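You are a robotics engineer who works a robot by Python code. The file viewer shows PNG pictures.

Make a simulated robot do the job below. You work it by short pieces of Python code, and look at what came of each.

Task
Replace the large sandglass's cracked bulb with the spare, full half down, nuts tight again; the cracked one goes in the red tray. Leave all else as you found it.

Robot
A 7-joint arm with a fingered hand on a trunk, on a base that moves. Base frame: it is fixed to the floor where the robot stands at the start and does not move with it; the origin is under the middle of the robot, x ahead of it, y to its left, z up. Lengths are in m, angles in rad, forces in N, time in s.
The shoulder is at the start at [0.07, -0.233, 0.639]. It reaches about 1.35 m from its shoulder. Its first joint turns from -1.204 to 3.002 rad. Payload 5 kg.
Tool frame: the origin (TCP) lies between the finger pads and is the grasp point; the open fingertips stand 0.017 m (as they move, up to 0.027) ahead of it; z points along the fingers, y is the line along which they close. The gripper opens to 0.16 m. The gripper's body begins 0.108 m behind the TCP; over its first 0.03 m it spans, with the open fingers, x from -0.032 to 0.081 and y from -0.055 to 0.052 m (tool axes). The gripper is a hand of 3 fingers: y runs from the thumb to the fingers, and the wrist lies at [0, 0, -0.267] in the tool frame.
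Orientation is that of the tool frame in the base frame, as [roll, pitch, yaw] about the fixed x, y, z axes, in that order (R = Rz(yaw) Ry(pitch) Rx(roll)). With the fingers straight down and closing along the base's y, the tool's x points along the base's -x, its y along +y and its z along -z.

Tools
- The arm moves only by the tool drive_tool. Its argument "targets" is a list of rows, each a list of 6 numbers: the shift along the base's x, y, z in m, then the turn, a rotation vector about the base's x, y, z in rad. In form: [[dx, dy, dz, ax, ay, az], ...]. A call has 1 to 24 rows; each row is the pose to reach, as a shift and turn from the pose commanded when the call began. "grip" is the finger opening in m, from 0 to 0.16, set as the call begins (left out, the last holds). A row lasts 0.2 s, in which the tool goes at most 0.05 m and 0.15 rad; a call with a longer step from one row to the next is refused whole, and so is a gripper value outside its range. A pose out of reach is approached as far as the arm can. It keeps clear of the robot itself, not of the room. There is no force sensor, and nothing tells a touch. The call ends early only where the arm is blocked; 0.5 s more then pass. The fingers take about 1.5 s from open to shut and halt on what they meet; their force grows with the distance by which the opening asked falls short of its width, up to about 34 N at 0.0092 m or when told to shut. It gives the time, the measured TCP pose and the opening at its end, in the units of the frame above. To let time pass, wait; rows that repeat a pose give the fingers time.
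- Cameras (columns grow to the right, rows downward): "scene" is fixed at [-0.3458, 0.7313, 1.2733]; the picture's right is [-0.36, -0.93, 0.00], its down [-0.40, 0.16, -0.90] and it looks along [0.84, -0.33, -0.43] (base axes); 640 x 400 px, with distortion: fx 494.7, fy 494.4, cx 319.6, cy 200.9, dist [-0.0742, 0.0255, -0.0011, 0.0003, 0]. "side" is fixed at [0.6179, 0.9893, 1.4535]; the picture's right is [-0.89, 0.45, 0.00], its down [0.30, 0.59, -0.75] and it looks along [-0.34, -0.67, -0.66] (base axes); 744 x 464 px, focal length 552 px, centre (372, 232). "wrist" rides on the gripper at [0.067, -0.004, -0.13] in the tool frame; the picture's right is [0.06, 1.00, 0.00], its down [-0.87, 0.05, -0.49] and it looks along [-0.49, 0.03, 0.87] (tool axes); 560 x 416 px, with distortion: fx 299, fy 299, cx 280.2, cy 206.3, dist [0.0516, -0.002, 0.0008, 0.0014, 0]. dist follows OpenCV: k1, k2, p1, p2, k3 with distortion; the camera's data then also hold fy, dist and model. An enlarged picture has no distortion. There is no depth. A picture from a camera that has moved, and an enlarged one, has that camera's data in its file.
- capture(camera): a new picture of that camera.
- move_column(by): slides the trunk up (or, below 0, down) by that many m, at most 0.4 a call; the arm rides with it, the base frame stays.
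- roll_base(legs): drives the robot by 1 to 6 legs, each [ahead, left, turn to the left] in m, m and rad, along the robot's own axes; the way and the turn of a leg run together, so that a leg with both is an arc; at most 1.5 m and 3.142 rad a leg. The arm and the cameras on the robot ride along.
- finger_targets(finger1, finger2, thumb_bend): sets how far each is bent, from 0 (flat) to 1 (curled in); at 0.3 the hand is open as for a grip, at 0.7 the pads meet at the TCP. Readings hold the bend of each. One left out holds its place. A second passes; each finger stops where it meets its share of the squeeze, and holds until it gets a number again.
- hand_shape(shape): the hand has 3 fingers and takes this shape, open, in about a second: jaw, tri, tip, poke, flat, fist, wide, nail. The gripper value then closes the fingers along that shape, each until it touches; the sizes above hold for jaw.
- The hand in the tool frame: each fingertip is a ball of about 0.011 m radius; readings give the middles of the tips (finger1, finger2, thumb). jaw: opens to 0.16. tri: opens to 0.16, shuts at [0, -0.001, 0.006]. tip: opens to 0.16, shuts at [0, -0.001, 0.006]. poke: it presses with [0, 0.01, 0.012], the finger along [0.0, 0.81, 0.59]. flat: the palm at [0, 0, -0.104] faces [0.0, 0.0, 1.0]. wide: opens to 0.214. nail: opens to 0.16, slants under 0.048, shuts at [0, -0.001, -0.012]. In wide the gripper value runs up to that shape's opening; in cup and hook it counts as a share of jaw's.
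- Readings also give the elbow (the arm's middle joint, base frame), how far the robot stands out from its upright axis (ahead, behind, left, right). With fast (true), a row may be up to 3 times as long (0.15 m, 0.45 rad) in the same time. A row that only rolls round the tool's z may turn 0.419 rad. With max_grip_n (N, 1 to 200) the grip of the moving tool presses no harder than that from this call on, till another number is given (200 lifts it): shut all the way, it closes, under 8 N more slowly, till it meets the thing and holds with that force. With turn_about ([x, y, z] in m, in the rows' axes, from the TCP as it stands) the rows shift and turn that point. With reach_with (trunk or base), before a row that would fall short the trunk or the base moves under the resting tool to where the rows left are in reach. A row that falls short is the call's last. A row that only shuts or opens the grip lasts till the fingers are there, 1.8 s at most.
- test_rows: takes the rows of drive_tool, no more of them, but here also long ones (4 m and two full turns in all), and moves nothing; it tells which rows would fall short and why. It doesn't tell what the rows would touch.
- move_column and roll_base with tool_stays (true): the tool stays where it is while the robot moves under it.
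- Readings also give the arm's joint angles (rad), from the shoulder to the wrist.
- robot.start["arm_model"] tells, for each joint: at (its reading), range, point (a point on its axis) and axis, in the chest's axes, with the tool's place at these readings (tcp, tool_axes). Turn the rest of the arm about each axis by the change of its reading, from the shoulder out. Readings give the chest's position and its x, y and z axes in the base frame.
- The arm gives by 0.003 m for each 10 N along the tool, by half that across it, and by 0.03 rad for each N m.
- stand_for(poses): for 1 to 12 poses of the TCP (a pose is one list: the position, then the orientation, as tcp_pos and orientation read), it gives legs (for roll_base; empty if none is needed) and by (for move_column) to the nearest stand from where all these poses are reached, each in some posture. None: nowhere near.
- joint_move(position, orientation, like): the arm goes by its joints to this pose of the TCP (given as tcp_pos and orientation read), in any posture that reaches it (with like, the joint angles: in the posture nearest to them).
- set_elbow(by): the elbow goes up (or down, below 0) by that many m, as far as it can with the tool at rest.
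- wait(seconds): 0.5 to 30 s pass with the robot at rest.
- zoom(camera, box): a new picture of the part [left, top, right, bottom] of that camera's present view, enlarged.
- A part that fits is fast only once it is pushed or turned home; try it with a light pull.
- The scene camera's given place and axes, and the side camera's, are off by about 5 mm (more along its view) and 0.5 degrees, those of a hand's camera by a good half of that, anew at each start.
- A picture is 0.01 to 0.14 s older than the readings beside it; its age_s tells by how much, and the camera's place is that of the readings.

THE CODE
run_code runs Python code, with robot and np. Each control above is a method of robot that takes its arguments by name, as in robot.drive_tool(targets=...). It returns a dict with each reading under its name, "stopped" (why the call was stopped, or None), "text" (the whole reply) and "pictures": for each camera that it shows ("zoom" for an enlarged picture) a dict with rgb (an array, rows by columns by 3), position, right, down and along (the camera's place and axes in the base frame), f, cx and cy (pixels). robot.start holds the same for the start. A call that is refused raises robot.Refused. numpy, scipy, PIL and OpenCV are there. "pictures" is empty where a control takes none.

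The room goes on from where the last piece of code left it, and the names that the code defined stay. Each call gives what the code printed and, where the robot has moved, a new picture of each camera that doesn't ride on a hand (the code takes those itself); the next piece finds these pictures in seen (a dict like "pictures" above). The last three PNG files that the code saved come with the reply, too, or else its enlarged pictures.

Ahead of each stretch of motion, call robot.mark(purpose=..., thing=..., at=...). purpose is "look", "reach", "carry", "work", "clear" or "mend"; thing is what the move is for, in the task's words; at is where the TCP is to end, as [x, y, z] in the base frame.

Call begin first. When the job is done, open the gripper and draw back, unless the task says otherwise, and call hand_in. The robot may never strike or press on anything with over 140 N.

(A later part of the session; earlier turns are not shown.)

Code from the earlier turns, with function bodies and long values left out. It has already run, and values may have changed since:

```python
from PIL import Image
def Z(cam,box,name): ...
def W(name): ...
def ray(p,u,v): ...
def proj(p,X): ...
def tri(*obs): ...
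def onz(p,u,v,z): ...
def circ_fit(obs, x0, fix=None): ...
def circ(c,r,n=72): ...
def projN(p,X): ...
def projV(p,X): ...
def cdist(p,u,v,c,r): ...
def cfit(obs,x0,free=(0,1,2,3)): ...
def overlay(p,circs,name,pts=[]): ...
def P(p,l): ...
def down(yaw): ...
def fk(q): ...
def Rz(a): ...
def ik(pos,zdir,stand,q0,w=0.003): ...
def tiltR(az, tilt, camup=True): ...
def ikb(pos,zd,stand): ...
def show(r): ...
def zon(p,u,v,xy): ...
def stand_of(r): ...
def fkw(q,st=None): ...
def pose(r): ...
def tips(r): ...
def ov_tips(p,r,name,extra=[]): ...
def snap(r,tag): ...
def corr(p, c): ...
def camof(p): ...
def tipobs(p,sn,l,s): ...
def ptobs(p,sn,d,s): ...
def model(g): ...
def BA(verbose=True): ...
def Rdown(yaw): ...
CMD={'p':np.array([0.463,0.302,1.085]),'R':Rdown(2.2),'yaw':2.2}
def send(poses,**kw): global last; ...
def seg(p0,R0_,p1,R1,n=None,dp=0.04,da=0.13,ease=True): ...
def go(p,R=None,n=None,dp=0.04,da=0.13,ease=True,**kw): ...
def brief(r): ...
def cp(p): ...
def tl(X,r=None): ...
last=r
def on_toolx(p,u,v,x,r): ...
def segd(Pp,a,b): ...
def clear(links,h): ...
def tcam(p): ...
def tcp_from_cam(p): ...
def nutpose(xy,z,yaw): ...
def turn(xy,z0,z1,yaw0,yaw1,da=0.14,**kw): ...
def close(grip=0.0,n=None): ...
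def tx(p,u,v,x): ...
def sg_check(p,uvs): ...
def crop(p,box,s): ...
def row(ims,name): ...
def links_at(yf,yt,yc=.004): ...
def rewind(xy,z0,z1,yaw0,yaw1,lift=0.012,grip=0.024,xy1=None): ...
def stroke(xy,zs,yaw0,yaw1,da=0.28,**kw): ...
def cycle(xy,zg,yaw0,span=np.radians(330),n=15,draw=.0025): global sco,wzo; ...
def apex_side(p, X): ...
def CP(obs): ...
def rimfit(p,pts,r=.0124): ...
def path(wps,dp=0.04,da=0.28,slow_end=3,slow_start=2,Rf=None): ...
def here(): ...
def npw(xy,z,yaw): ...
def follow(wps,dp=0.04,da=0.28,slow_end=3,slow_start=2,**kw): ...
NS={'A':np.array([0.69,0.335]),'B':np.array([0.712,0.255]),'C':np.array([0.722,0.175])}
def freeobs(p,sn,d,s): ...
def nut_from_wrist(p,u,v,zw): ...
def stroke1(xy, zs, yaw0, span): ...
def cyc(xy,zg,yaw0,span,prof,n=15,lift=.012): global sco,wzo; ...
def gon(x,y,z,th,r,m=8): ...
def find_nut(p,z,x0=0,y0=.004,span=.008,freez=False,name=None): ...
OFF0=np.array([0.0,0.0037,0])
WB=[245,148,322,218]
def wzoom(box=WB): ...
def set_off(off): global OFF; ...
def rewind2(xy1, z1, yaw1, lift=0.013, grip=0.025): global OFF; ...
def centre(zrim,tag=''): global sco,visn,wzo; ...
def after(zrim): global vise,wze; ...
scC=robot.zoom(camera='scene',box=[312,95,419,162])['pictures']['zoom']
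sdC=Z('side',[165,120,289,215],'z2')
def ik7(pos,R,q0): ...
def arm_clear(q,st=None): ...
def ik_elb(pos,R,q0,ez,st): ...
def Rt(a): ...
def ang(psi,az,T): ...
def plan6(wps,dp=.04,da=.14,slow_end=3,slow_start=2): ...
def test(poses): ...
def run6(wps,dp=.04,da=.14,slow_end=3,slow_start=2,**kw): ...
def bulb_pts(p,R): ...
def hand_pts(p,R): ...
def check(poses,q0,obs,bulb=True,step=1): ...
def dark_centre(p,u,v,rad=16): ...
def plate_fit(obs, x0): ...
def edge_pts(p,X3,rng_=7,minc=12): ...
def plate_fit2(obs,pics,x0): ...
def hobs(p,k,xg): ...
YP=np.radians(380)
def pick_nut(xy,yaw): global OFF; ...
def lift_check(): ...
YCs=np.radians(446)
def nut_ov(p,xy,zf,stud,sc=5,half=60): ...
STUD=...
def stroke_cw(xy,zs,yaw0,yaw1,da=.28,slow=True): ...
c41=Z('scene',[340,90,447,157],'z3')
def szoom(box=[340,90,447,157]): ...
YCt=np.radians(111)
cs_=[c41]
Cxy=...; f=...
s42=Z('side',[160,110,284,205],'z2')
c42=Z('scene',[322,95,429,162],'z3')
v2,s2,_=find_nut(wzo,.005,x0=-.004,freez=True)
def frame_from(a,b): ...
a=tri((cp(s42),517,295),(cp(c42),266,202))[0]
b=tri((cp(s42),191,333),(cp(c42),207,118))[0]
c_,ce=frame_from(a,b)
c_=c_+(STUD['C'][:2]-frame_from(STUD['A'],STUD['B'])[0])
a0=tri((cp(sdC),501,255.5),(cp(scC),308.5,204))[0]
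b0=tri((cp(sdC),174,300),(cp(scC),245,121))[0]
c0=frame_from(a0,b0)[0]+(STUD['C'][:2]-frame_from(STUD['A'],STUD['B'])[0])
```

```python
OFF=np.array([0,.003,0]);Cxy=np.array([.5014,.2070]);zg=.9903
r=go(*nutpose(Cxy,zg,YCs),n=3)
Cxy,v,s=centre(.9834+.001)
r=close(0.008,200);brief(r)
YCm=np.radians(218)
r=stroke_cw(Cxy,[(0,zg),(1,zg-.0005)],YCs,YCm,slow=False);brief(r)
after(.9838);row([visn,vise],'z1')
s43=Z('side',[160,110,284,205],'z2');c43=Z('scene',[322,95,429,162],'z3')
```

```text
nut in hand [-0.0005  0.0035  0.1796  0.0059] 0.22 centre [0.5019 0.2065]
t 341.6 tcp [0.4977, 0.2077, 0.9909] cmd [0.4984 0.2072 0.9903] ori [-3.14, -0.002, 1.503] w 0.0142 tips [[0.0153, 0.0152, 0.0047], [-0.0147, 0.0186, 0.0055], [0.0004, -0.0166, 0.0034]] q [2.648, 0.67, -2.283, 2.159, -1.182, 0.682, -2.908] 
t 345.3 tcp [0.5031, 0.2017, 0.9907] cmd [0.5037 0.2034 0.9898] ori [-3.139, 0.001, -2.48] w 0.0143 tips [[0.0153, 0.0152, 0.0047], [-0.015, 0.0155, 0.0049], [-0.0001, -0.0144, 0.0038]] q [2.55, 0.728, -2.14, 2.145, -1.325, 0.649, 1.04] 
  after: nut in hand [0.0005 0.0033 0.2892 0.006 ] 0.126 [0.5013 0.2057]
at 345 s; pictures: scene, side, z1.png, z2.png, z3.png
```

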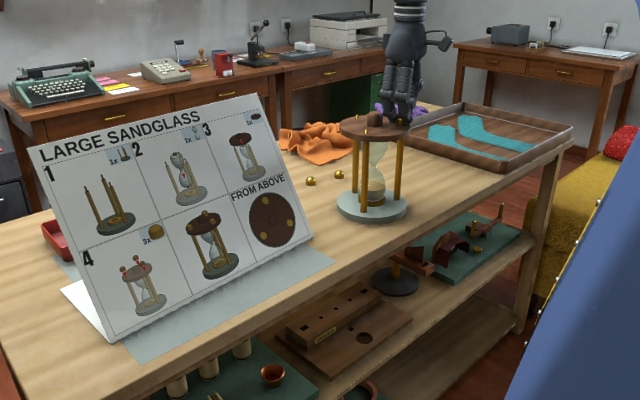

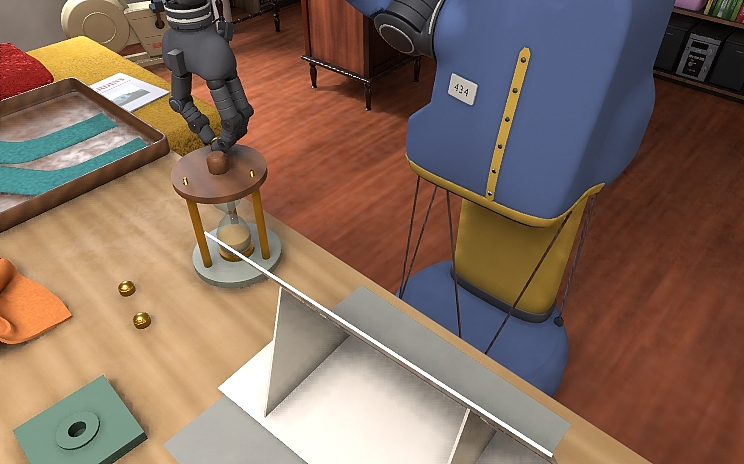

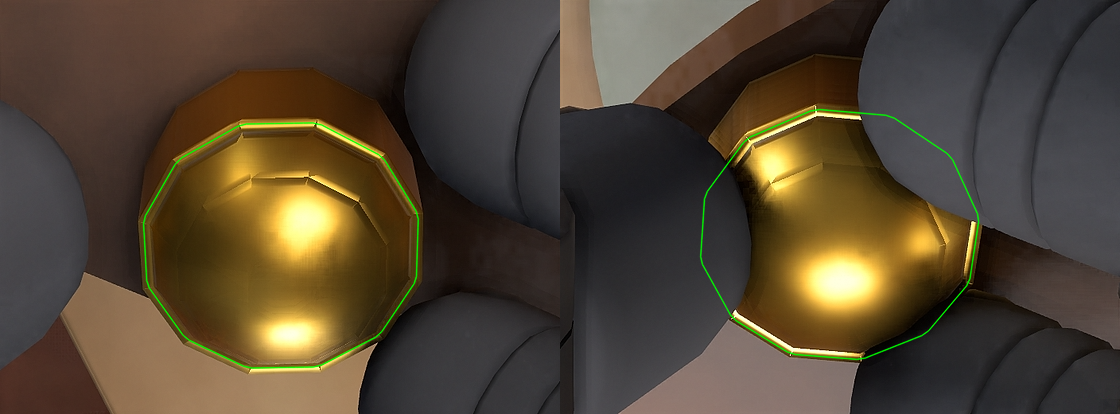

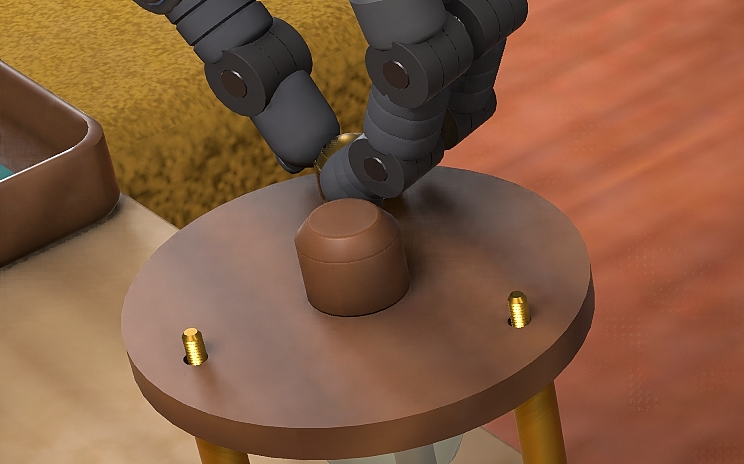

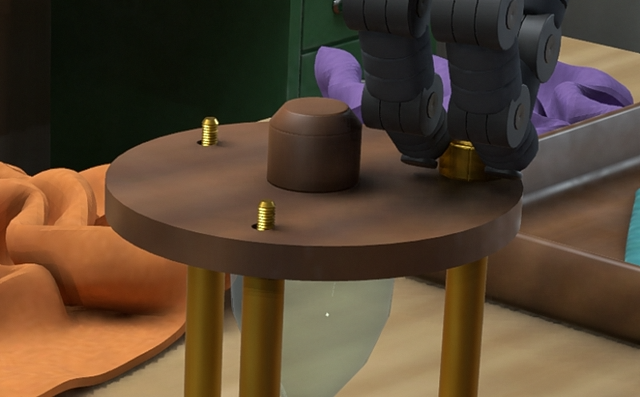

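```python
def stud_px(p,k):
    # top-most brass blob centre near the expected stud tip
    u,v=proj(cp(p),k);a=p['rgb'].astype(float);y0,x0=int(v)-16,int(u)-26;b=a[y0:y0+30,x0:x0+53]
    m=((b[...,1]-b[...,2])/(b[...,1]+b[...,2]+20))>.3;ys,xs=np.nonzero(m)
    return np.array([x0+xs.mean(),y0+ys.min()]) if len(xs) else None
def nut_theta(x0,y0,z):
    w=wzoom();v,s,vis=find_nut(w,z,x0=x0,y0=y0,span=.0025);return v,s,vis
zg=.9895
r=rewind2(np.array([.5015,.2062]),zg,YCs)
Cxy,v,s=centre(.9834+.0004)
r=close(0.004,200);brief(r)
v,s,vis=nut_theta(OFF[0],OFF[1],.0065);print('gripped',v,s);vs=[vis]
def cw(xy,z,deg,n=None):
    y0=CMD['yaw'];d=np.radians(deg);n=n or max(2,int(np.ceil(d/.14)))
    r=send([nutpose(xy,z,y0-d*(i+1)/n) for i in range(n)]);CMD['yaw']=y0-d;return r
def step(xy,z,deg,ref):
    r=cw(xy,z,deg);v,s,vis=nut_theta(OFF[0],OFF[1],.0068)
    c=robot.zoom(camera='scene',box=[322,95,429,162])['pictures']['zoom']
    print('yaw',round(np.degrees(CMD['yaw'])),'read',round(np.degrees(r['orientation'][2])%360,1),'z',r['tcp_pos'][2],'w',r['width'],'nut',v[:2],'theta',round(np.degrees(v[2]),1),s,'ref',[stud_px(c,k) for k in ref]);return vis,c
print([stud_px(c43,k) for k in(a,b)])
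for d in (75,20,20):
    vis,c=step(Cxy,zg,d,(a,b));vs.append(vis)
row([i.crop((100,30,460,400)) for i in vs],'z1');Image.fromarray(c['rgb']).save('z2.png')
```

```text
nut in hand [-0.      0.0039  0.102   0.0057] 0.203 centre [0.5017 0.2061]
t 351.1 tcp [0.4971, 0.2057, 0.9889] cmd [0.4978 0.2065 0.9895] ori [-3.139, -0.003, 1.497] w 0.0134 tips [[0.015, 0.0159, 0.0055], [-0.0155, 0.0168, 0.006], [0.0005, -0.0153, 0.0041]] q [2.62, 0.691, -2.241, 2.162, -1.218, 0.672, -2.904] 
gripped [-0.0007  0.0041  0.0835  0.0065] 0.084
[array([266.1522, 200.    ]), array([208.0613, 115.    ])]
yaw 371 read 10.8 z 0.99 w 0.0133 nut [-0.0006  0.0041] theta 5.3 0.099 ref [array([266.0055, 200.    ]), array([207.9541, 115.    ])]
yaw 351 read 350.9 z 0.9939 w 0.0125 nut [0.001  0.0037] theta 2.9 0.069 ref [array([266.0652, 200.    ]), array([207.9907, 115.    ])]
yaw 331 read 330.7 z 0.9942 w 0.0127 nut [0.001  0.0035] theta 1.8 0.081 ref [array([266.1148, 200.    ]), array([208.149, 115.   ])]
at 356 s; pictures: scene, side, z1.png, z2.png
```

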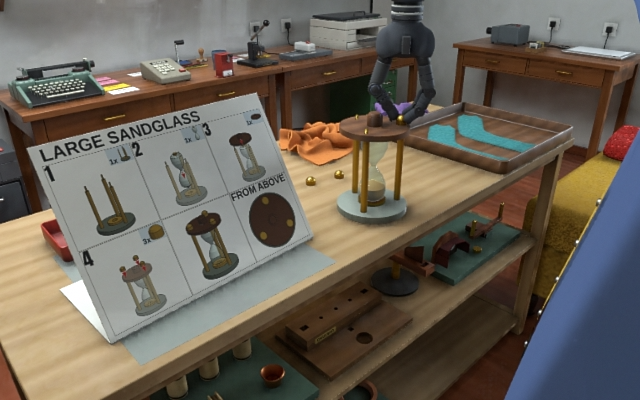

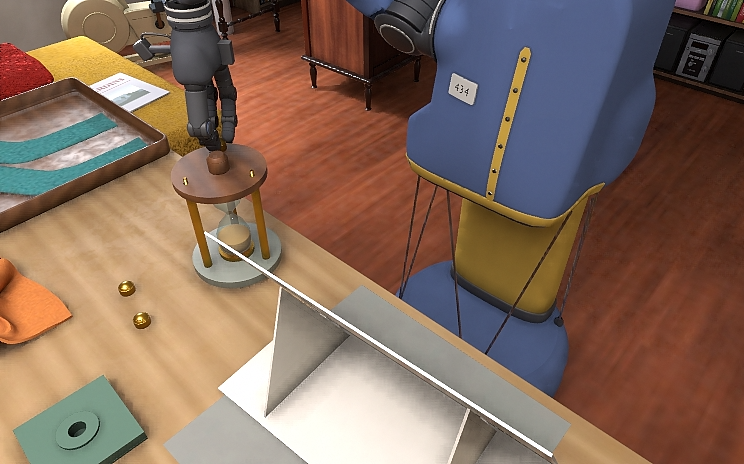

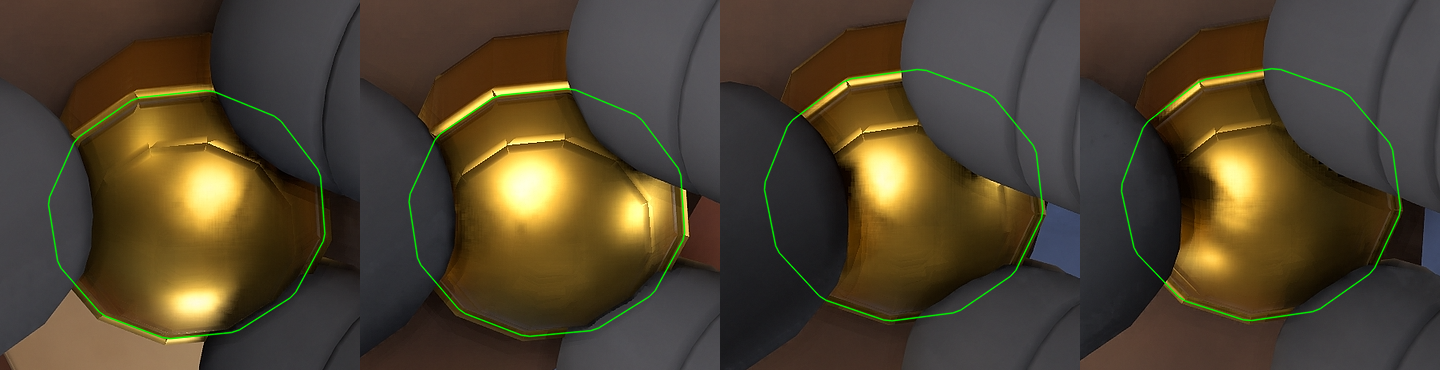

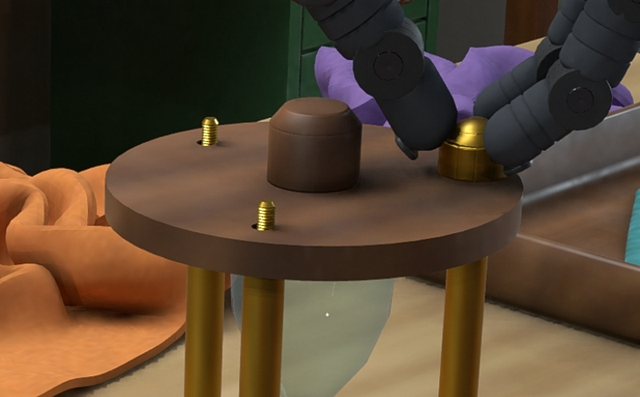

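```python
def step2(xy,z,deg,ref):
    r=cw(xy,z,deg);v,s,vis=nut_theta(.0005,OFF[1],r['tcp_pos'][2]*.7+z*.3-.9834 if False else .008)
    c=robot.zoom(camera='scene',box=[322,95,429,162])['pictures']['zoom'];rf=[stud_px(c,k) for k in ref]
    print('yaw',round(np.degrees(CMD['yaw'])),'read',round(np.degrees(r['orientation'][2])%360,1),'z',r['tcp_pos'][2],'w',r['width'],'tips',[t[1] for t in r['fingertips']],'nut',v[:2],'theta',round(np.degrees(v[2]),1),s,'ref',rf);return vis,c,np.degrees(v[2]),rf
vs=[];th=1.8;r0=np.array([266.1,208.1]);cs_=[c]
for i in range(4):
    vis,c,t,rf=step2(Cxy,zg,20,(a,b));vs.append(vis);cs_.append(c)
    dth=(t-th+25)%30-25;th=t
    if dth<-8 or np.abs([rf[0][0],rf[1][0]]-r0).max()>5: print('stop',dth);break
row([i.crop((100,30,460,400)) for i in vs],'z1');row([crop(k,(420,105,510,195),4) for k in cs_],'z2')
```

```text
yaw 311 read 310.9 z 0.9934 w 0.0128 tips [0.0127, 0.0161, -0.015] nut [0.0005 0.0036] theta 0.7 0.096 ref [array([266.2033, 185.    ]), array([207.9116, 115.    ])]
yaw 291 read 290.9 z 0.9931 w 0.0129 tips [0.0127, 0.0161, -0.015] nut [0.0009 0.0032] theta 27.9 0.088 ref [array([266.0984, 200.    ]), array([207.9813, 115.    ])]
yaw 271 read 271.0 z 0.9937 w 0.0128 tips [0.0127, 0.0161, -0.015] nut [0.0008 0.0031] theta 28.6 0.102 ref [array([266.2961, 190.    ]), array([208.5822, 115.    ])]
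yaw 251 read 250.8 z 0.9933 w 0.0128 tips [0.0127, 0.0161, -0.015] nut [0.0008 0.0031] theta 28.6 0.115 ref [array([266.1374, 186.    ]), array([207.9252, 115.    ])]
at 359 s; pictures: scene, side, z1.png, z2.png
```

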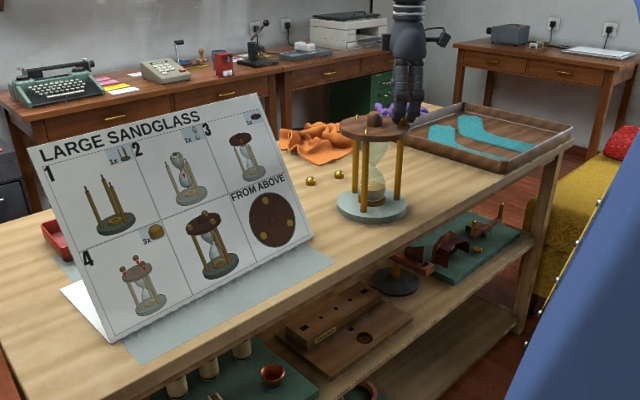

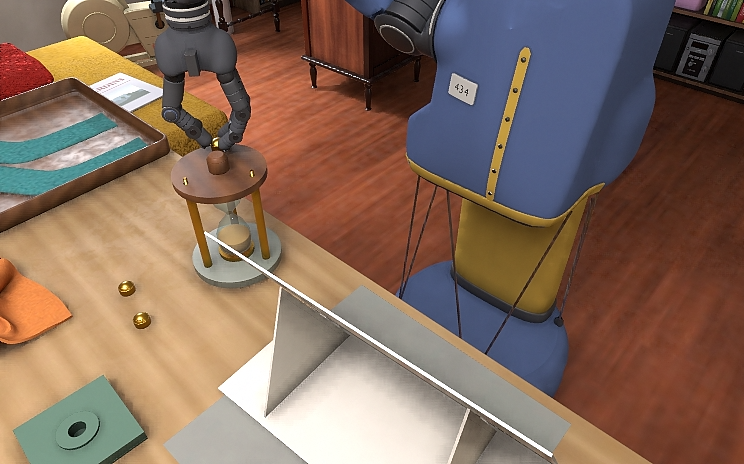

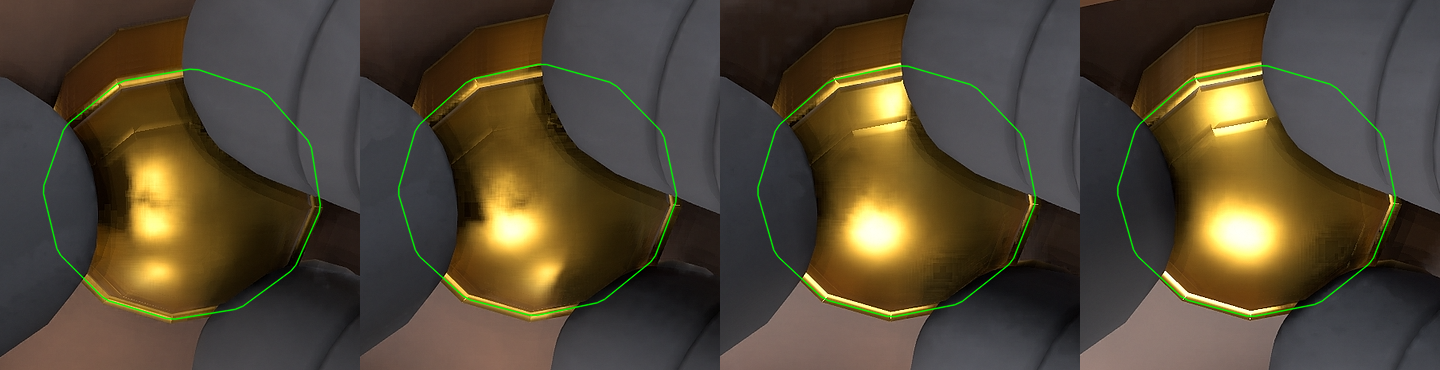

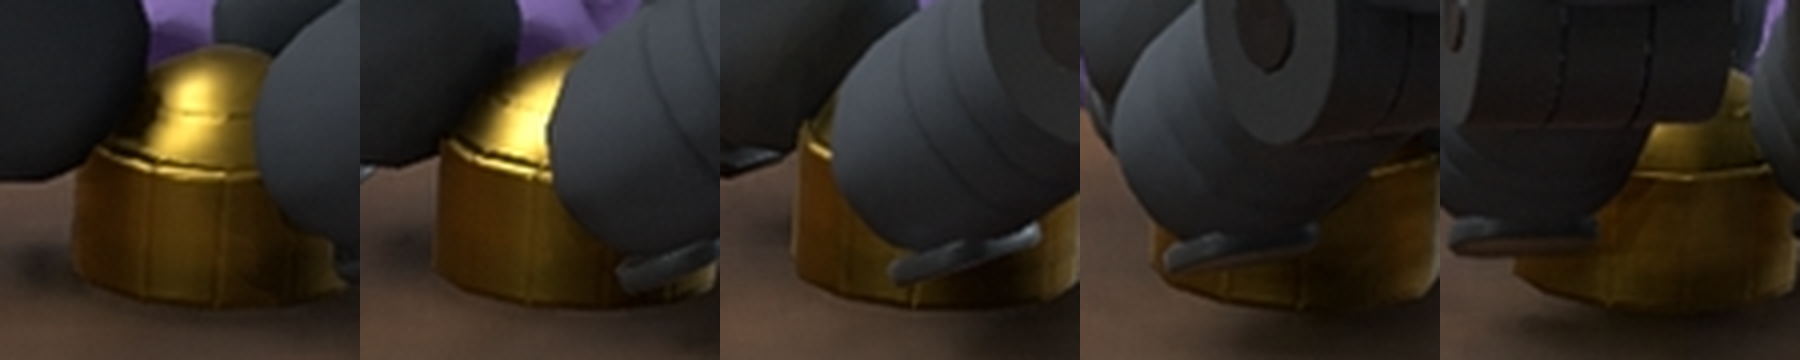

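```python
vs=[];cs_=[c]
for i in range(4):
    vis,c,t,rf=step2(Cxy,zg+.0015,20,(a,b));vs.append(vis);cs_.append(c)
    dth=(t-th+25)%30-25;th=t
    if dth<-8 or np.abs([rf[0][0],rf[1][0]]-r0).max()>5: print('stop',dth);break
row([i.crop((100,30,460,400)) for i in vs],'z1');row([crop(k,(420,105,510,195),4) for k in cs_],'z2');Image.fromarray(c['rgb']).save('z3.png')
```

```text
yaw 231 read 230.9 z 0.9946 w 0.0122 tips [0.0127, 0.0147, -0.015] nut [0.0015 0.0029] theta 26.0 0.12 ref [array([266.3048, 189.    ]), array([207.8698, 115.    ])]
yaw 211 read 210.9 z 0.9947 w 0.0123 tips [0.0142, 0.0147, -0.015] nut [0.0016 0.0032] theta 26.4 0.109 ref [array([266.0659, 186.    ]), array([208.1355, 115.    ])]
yaw 191 read 190.9 z 0.9937 w 0.0121 tips [0.0133, 0.0155, -0.015] nut [0.0016 0.003 ] theta 29.3 0.088 ref [array([265.9944, 200.    ]), array([208.1721, 115.    ])]
yaw 171 read 170.9 z 0.994 w 0.012 tips [0.0133, 0.0155, -0.015] nut [0.0011 0.0029] theta 19.6 0.077 ref [array([265.882, 200.   ]), array([208.107, 115.   ])]
stop -9.642492192929716
at 363 s; pictures: scene, side, z1.png, z2.png, z3.png
```

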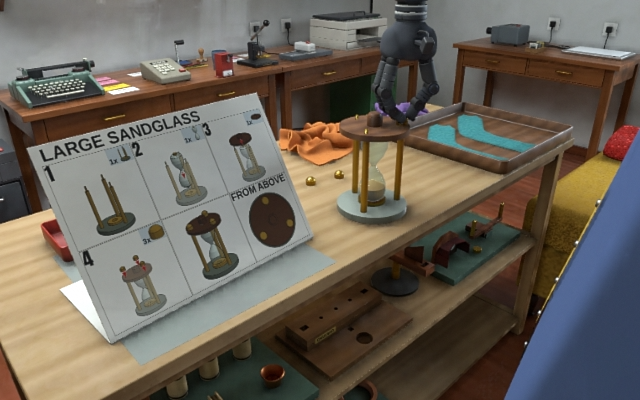

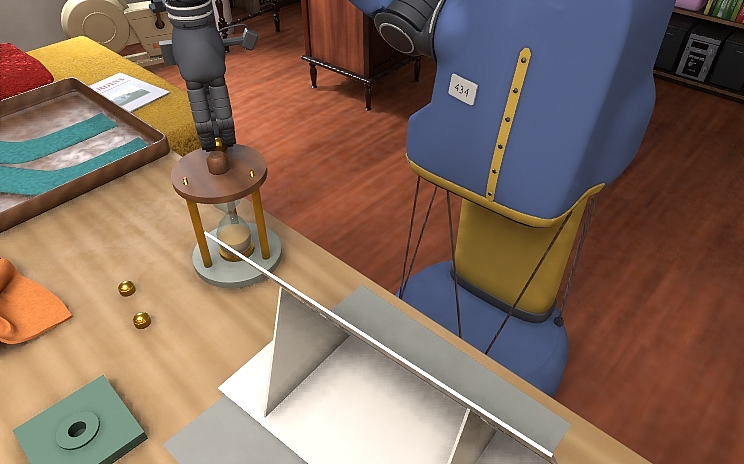

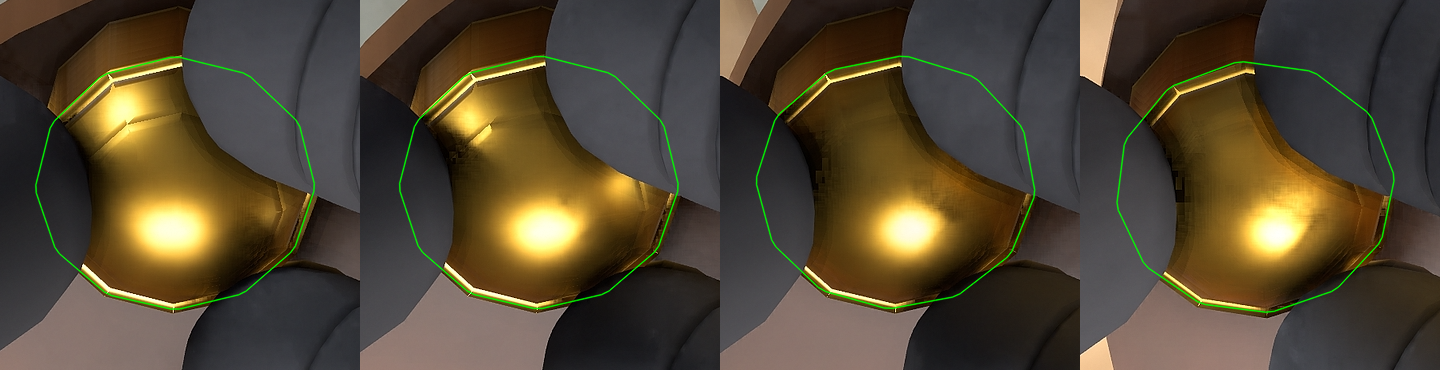

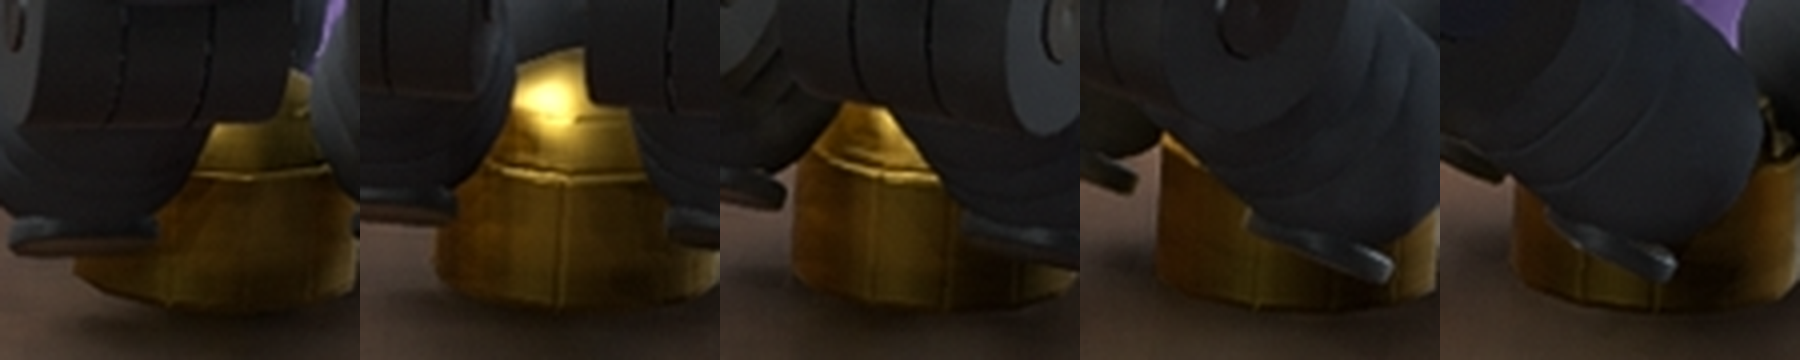

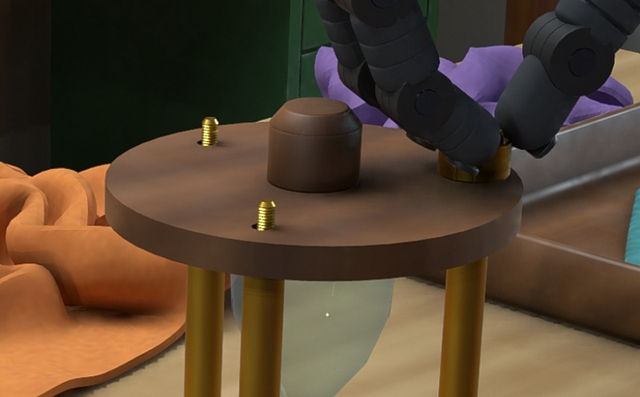

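```python
vs=[];cs_=[c]
for i in range(2):
    vis,c,t,rf=step2(Cxy,zg+.001,15,(a,b));vs.append(vis);cs_.append(c)
    dth=(t-th+25)%30-25;th=t;print('lag',dth)
    if np.abs([rf[0][0],rf[1][0]]-r0).max()>5: print('frame turns');break
row([i.crop((100,30,460,400)) for i in vs],'z1');row([crop(k,(420,105,510,195),4) for k in cs_],'z2');Image.fromarray(c['rgb']).save('z3.png')
```

```text
yaw 156 read 156.0 z 0.9945 w 0.012 tips [0.012, 0.0176, -0.015] nut [0.0008 0.0031] theta 14.4 0.067 ref [array([265.9399, 200.    ]), array([208.0377, 115.    ])]
lag -5.212418160367662
yaw 141 read 141.2 z 0.9938 w 0.0115 tips [0.0104, 0.0176, -0.0141] nut [-0.0003  0.0034] theta 28.9 0.078 ref [array([266.2541, 200.    ]), array([208.0943, 115.    ])]
lag -15.540433529719301
at 365 s; pictures: scene, side, z1.png, z2.png, z3.png
```

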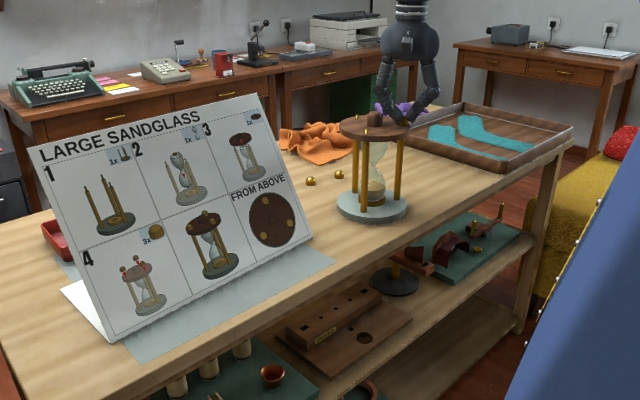

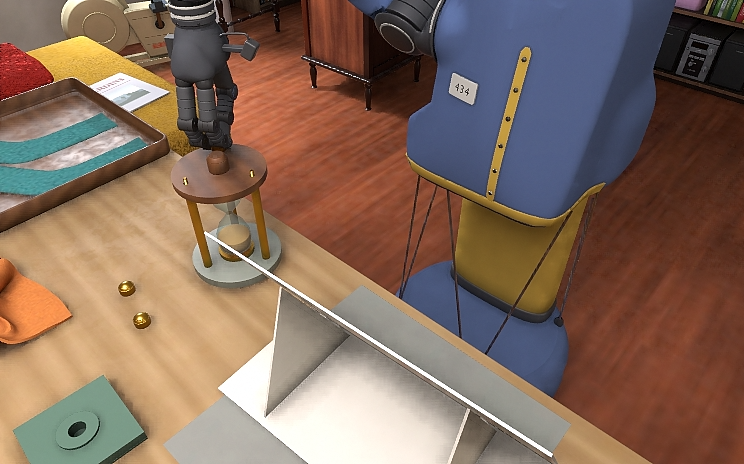

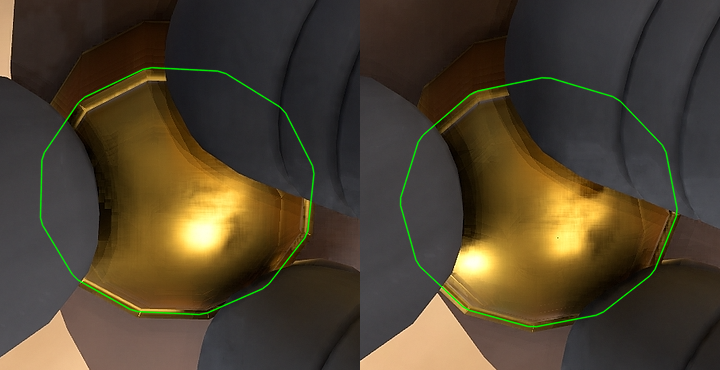

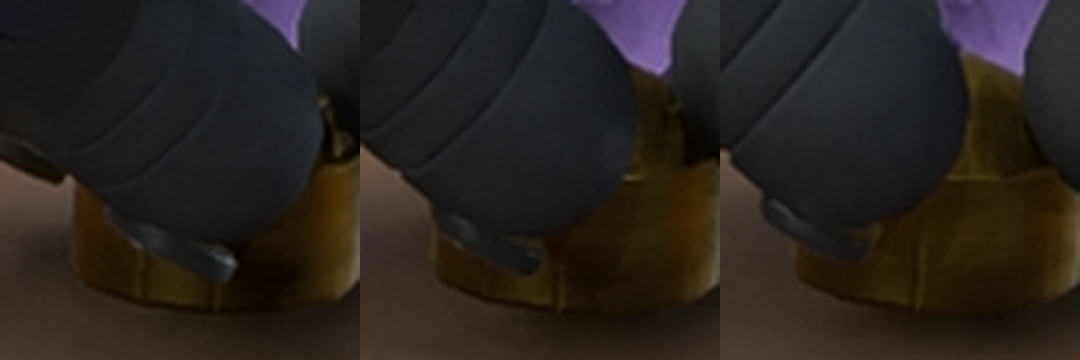

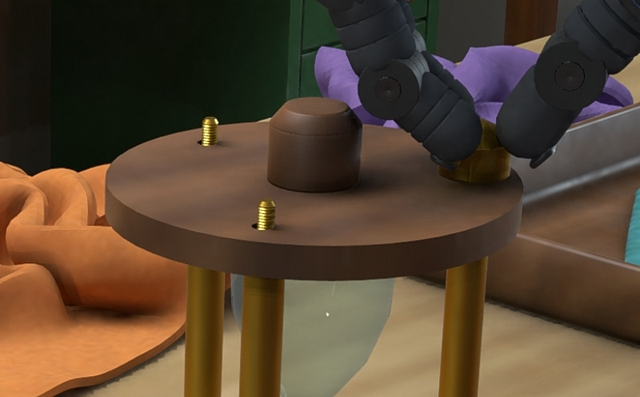

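```python
import inspect
print(OFF,OFF0,WB,Cxy,a,b,NS)
s1=Z('side',[165,120,289,215],'s1');s2=Z('scene',[322,95,429,162],'s2');w=W('w')
print(last['tcp_pos'],last['width'],last['fingertips'],last['joint angles'])
```

```text
[-0.      0.0039  0.    ] [0.     0.0037 0.    ] [245, 148, 322, 218] [0.5017 0.2061] [0.4742 0.2983 0.9805] [0.5683 0.2749 0.9813] {'A': array([0.69 , 0.335]), 'B': array([0.702, 0.255]), 'C': array([0.706, 0.175]), 'Bm': array([0.702 , 0.2562]), 'Cm': array([0.7062, 0.1756])}
[0.4965, 0.2041, 0.9938] 0.0115 [[0.0149, 0.0104, 0.0034], [-0.015, 0.0176, 0.0046], [-0.0001, -0.0141, 0.0034]] [2.566, 0.73, -2.154, 2.155, -1.3, 0.66, 2.391]
at 365 s; pictures: s1.png, s2.png, w.png
```

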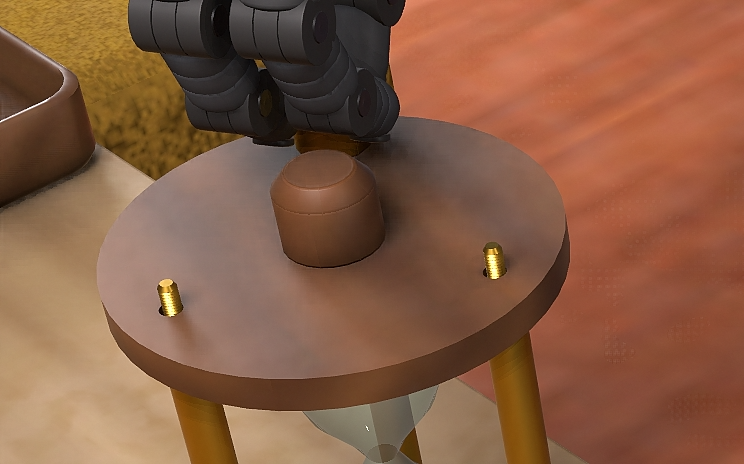

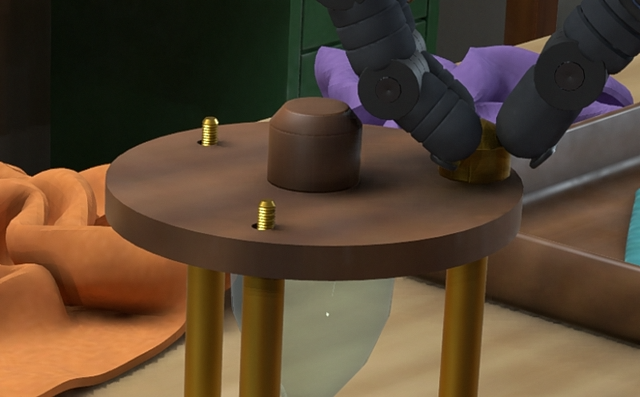

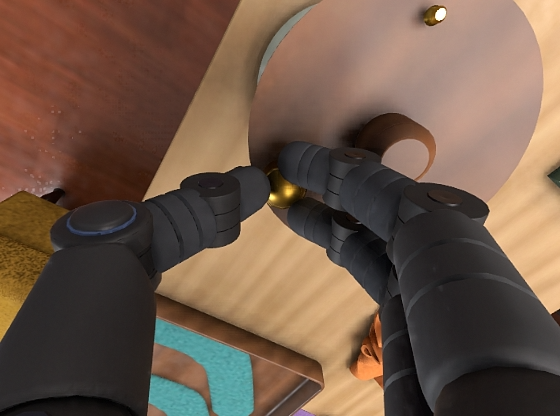

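```python
robot.mark(purpose='work',thing='nut on the right post',at=[float(Cxy[0]),float(Cxy[1]),0.9895])
r=rewind2(Cxy,0.9897,np.radians(300));brief(r)
xy,v,s=centre(0.9834,'C')
print(np.degrees(v[2]))
row([visn,Image.fromarray(sco['rgb'])],'o')
```

```text
t 368.7 tcp [0.5046, 0.209, 0.9909] cmd [0.5049 0.208  0.9897] ori [3.141, -0.003, -1.047] w 0.0257 tips [[0.0146, 0.0243, 0.0067], [-0.0143, 0.0236, 0.0063], [0.0, -0.0235, 0.0052]] q [2.627, 0.674, -2.26, 2.143, -1.213, 0.677, -0.375] 
C nut in hand [0.0026 0.0032 0.1183 0.0063] 0.258 centre [0.5035 0.2042]
6.780745052695866
at 369 s; pictures: scene, side, o.png
```

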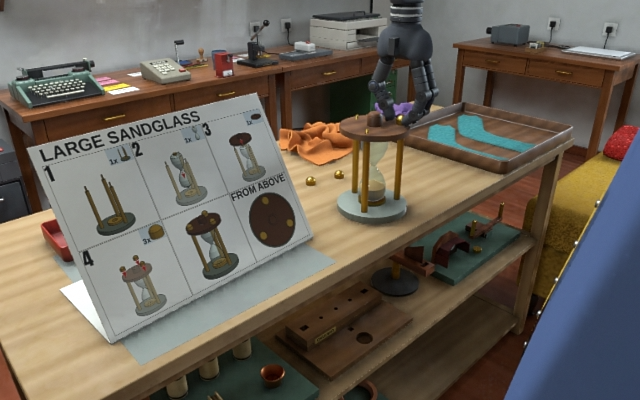

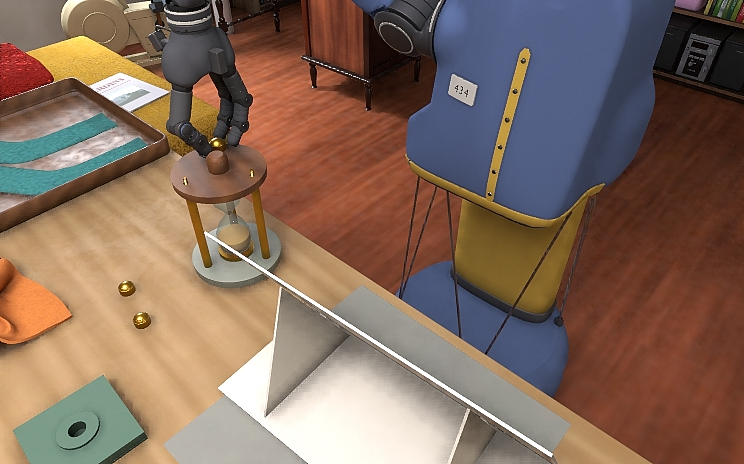

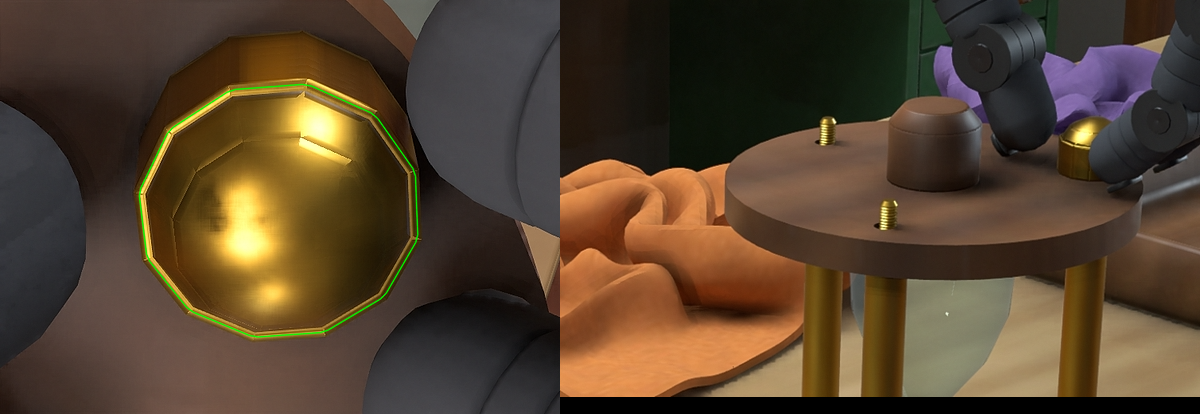

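```python
Cxy=xy.copy();set_off([0.0003,0.0035])
send([nutpose(Cxy,0.9895,CMD['yaw'])])
r=close(0.004,200);brief(r)
v0,s0,vis0=nut_theta(.0005,OFF[1],.0065)
c0=robot.zoom(camera='scene',box=[322,95,429,162])['pictures']['zoom'];print('start',v0[:2],np.degrees(v0[2]),s0,[stud_px(c0,k) for k in (a,b)])
vis1,c1,th1,rf1=step2(Cxy,0.9895,14,(a,b))
row([vis0,vis1],'o');row([Image.fromarray(c0['rgb']),Image.fromarray(c1['rgb'])],'o2')
```

```text
t 370.9 tcp [0.5061, 0.2063, 0.9914] cmd [0.5063 0.2062 0.9895] ori [-3.141, -0.005, -1.045] w 0.0128 tips [[0.0145, 0.0114, 0.0059], [-0.0156, 0.0177, 0.0055], [0.0002, -0.0161, 0.0039]] q [2.628, 0.675, -2.262, 2.142, -1.216, 0.675, -0.384] 
start [-0.0002  0.0032] 5.263906878082386 0.099 [array([269.2554, 200.    ]), array([207.0348, 115.    ])]
yaw 286 read 286.2 z 0.992 w 0.0116 tips [0.0135, 0.0193, -0.0171] nut [-0.0004  0.0033] theta 2.3 0.104 ref [array([269.2065, 200.    ]), array([207.3039, 115.    ])]
at 372 s; pictures: scene, side, o.png, o2.png
```

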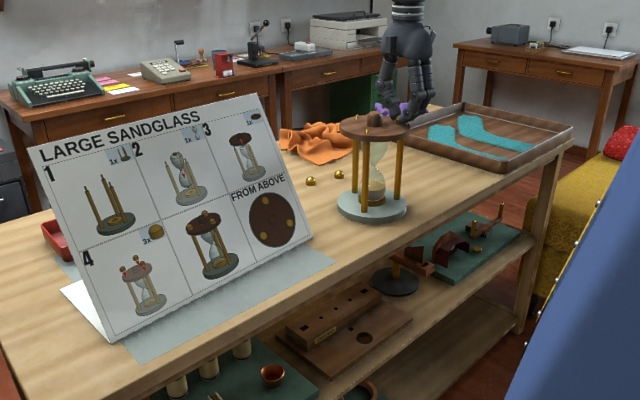

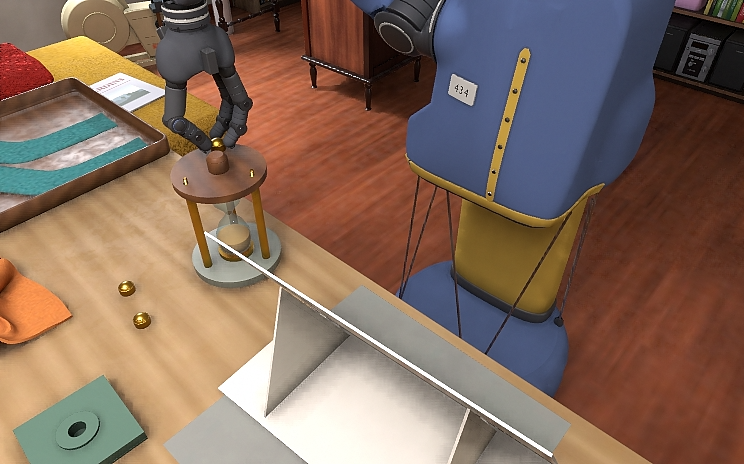

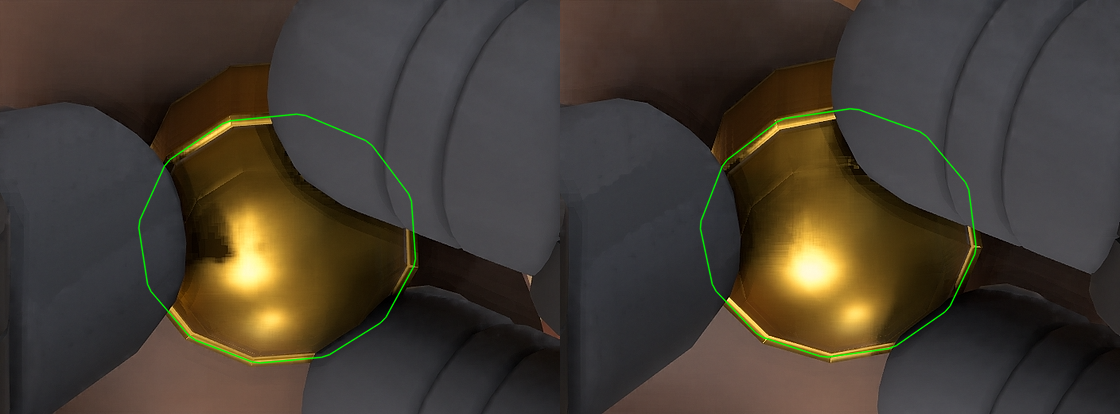

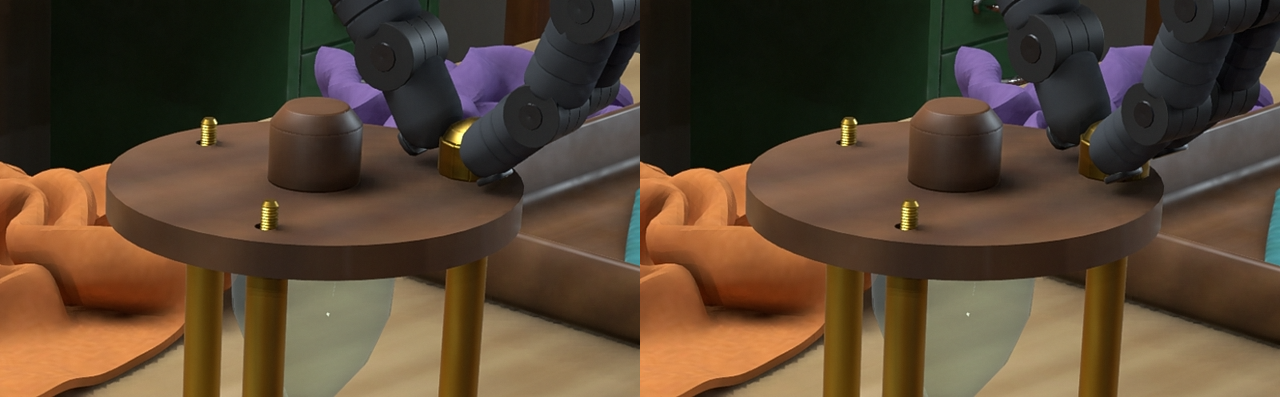

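```python
vis2,c2,th2,rf2=step2(Cxy,0.9895,16,(a,b))
row([vis1,vis2],'o');row([Image.fromarray(c1['rgb']),Image.fromarray(c2['rgb'])],'o2')
```

```text
yaw 270 read 270.4 z 0.9921 w 0.0132 tips [0.012, 0.0193, -0.0163] nut [-0.0014  0.0031] theta 11.8 0.122 ref [array([269.1838, 200.    ]), array([206.6311, 115.    ])]
at 373 s; pictures: scene, side, o.png, o2.png
```

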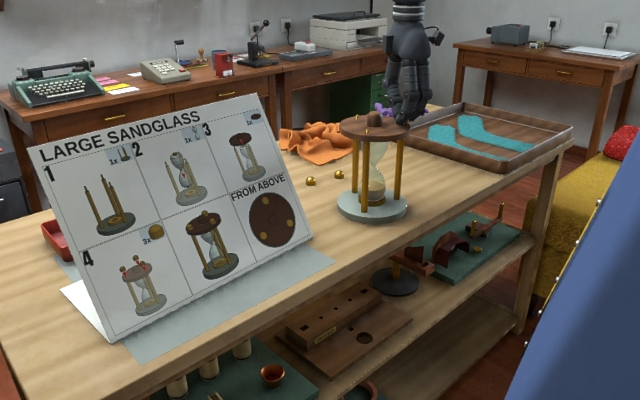

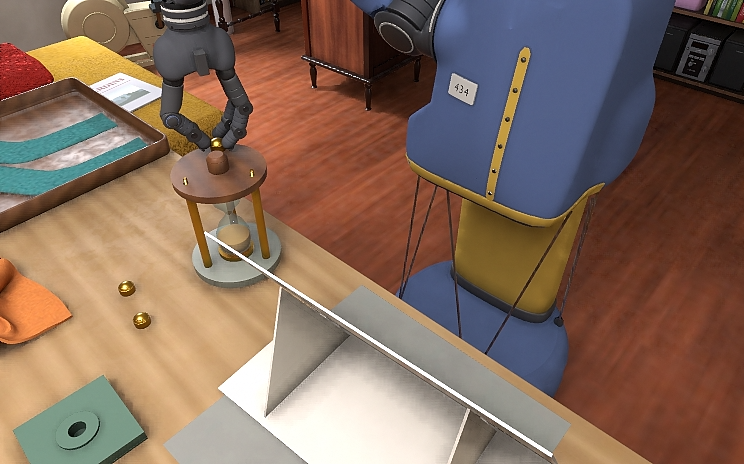

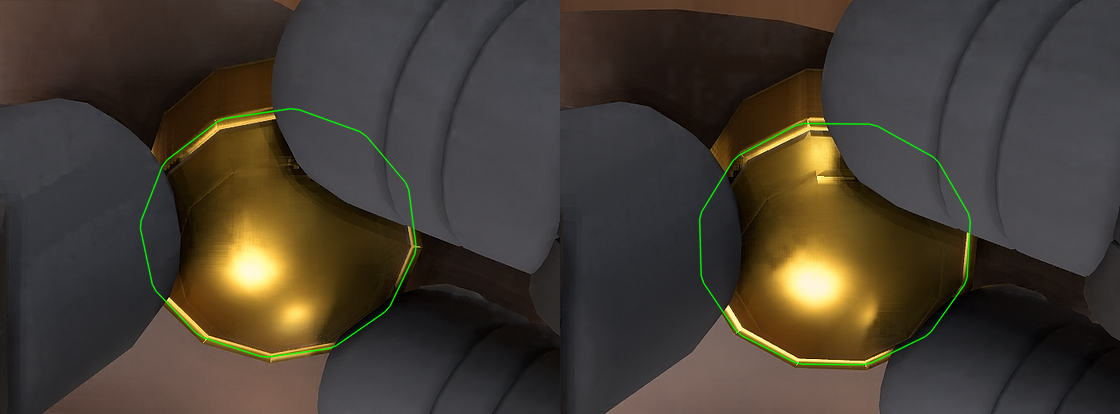

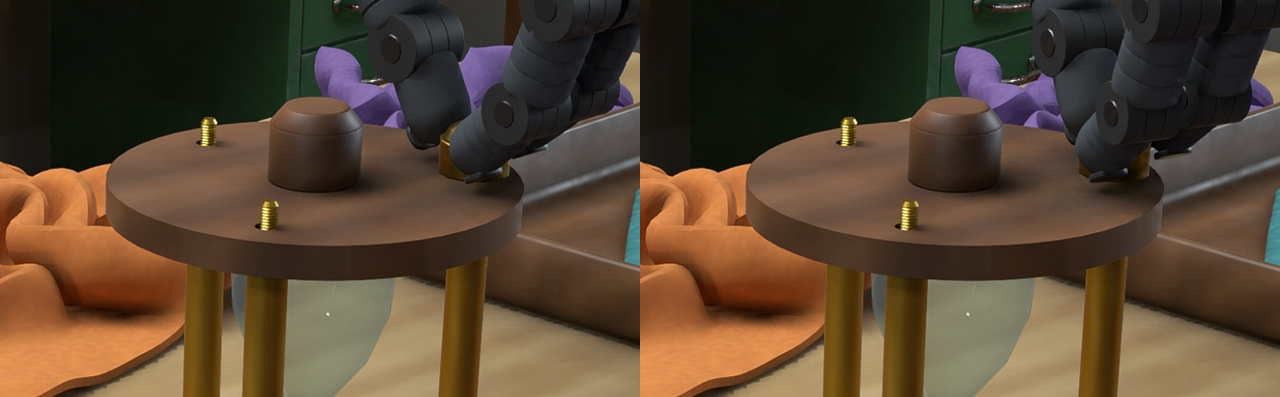

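```python
nb=NS['Bm']
robot.mark(purpose='reach',thing='second nut',at=[float(nb[0]),float(nb[1]),0.7972])
p=CMD['p'].copy();y0=CMD['yaw']
r=send([(p,CMD['R']),(p+[0,0,.001],CMD['R']),(p+[0,0,.008],CMD['R'])],grip=0.026)
set_off([0,0.003])
print(np.degrees(YP))
r=follow([[p[0]+.004,p[1],1.025,y0+.05],[0.58,0.215,1.04,np.radians(305)],[0.675,0.245,0.99,np.radians(350)],npw(nb,0.89,np.radians(376)),npw(nb,0.822,YP)],slow_start=1)
brief(r)
wz=wzoom([220,115,350,215]);v,s,vis=find_nut(wz,CMD['p'][2]-0.7912);print(v,s)
xyn=(CMD['p']+CMD['R']@[v[0],v[1],0])[:2];print(xyn)
vis.save('o.png')
```

```text
380.0
t 378.1 tcp [0.7008, 0.2579, 0.8206] cmd [0.701  0.2591 0.822 ] ori [-3.141, 0.003, 0.346] w 0.026 tips [[0.0152, 0.023, 0.0059], [-0.0153, 0.0243, 0.0076], [-0.0003, -0.0247, 0.0051]] q [2.194, 0.604, -2.26, 1.737, -1.189, 0.445, -2.037] 
[-0.0008  0.0029  0.1602  0.0308] 0.133
[0.7012 0.2561]
at 378 s; pictures: scene, side, o.png
```

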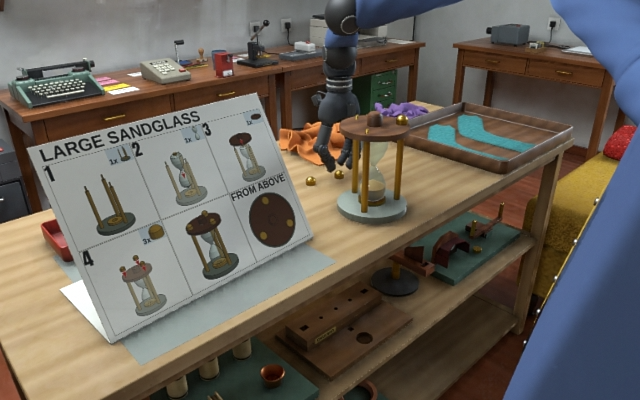

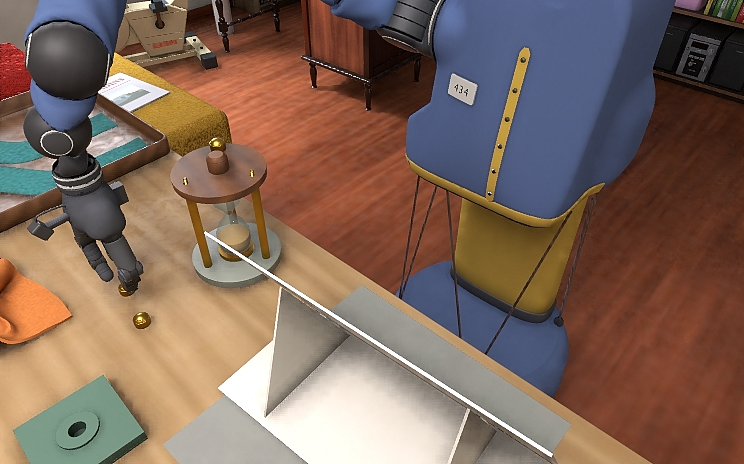

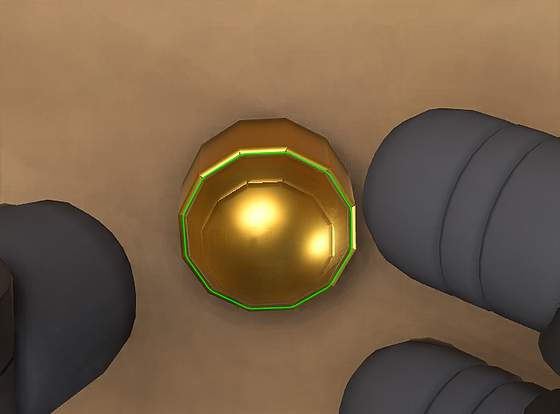

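```python
sA=Z('side',[165,120,289,215],'s1');sB=Z('scene',[322,95,429,162],'s2')
for k in (a,b): print(proj(cp(sA),k),proj(cp(sB),k))
send([nutpose(xyn,z,YP) for z in (0.812,0.803,0.7985,0.7972)])
r=send([(CMD['p'],CMD['R'])]*3,grip=0.0,max_grip_n=13);brief(r)
wz=wzoom();v,s,vis=find_nut(wz,.006,span=.004);print(v,s);vis.save('o.png')
```

```text
[492.6221 246.1742] [266.0384 201.939 ]
[166.5823 284.0431] [206.9741 118.0426]
t 380.3 tcp [0.7002, 0.2597, 0.7973] cmd [0.7002 0.2589 0.7972] ori [-3.14, 0.003, 0.348] w 0.0127 tips [[0.0149, 0.0176, 0.006], [-0.0149, 0.0165, 0.0059], [-0.0004, -0.0182, 0.0054]] q [2.166, 0.609, -2.262, 1.744, -1.171, 0.415, -2.03] 
[0.0012 0.0027 0.117  0.006 ] 0.088
at 380 s; pictures: scene, side, s1.png, s2.png, o.png
```

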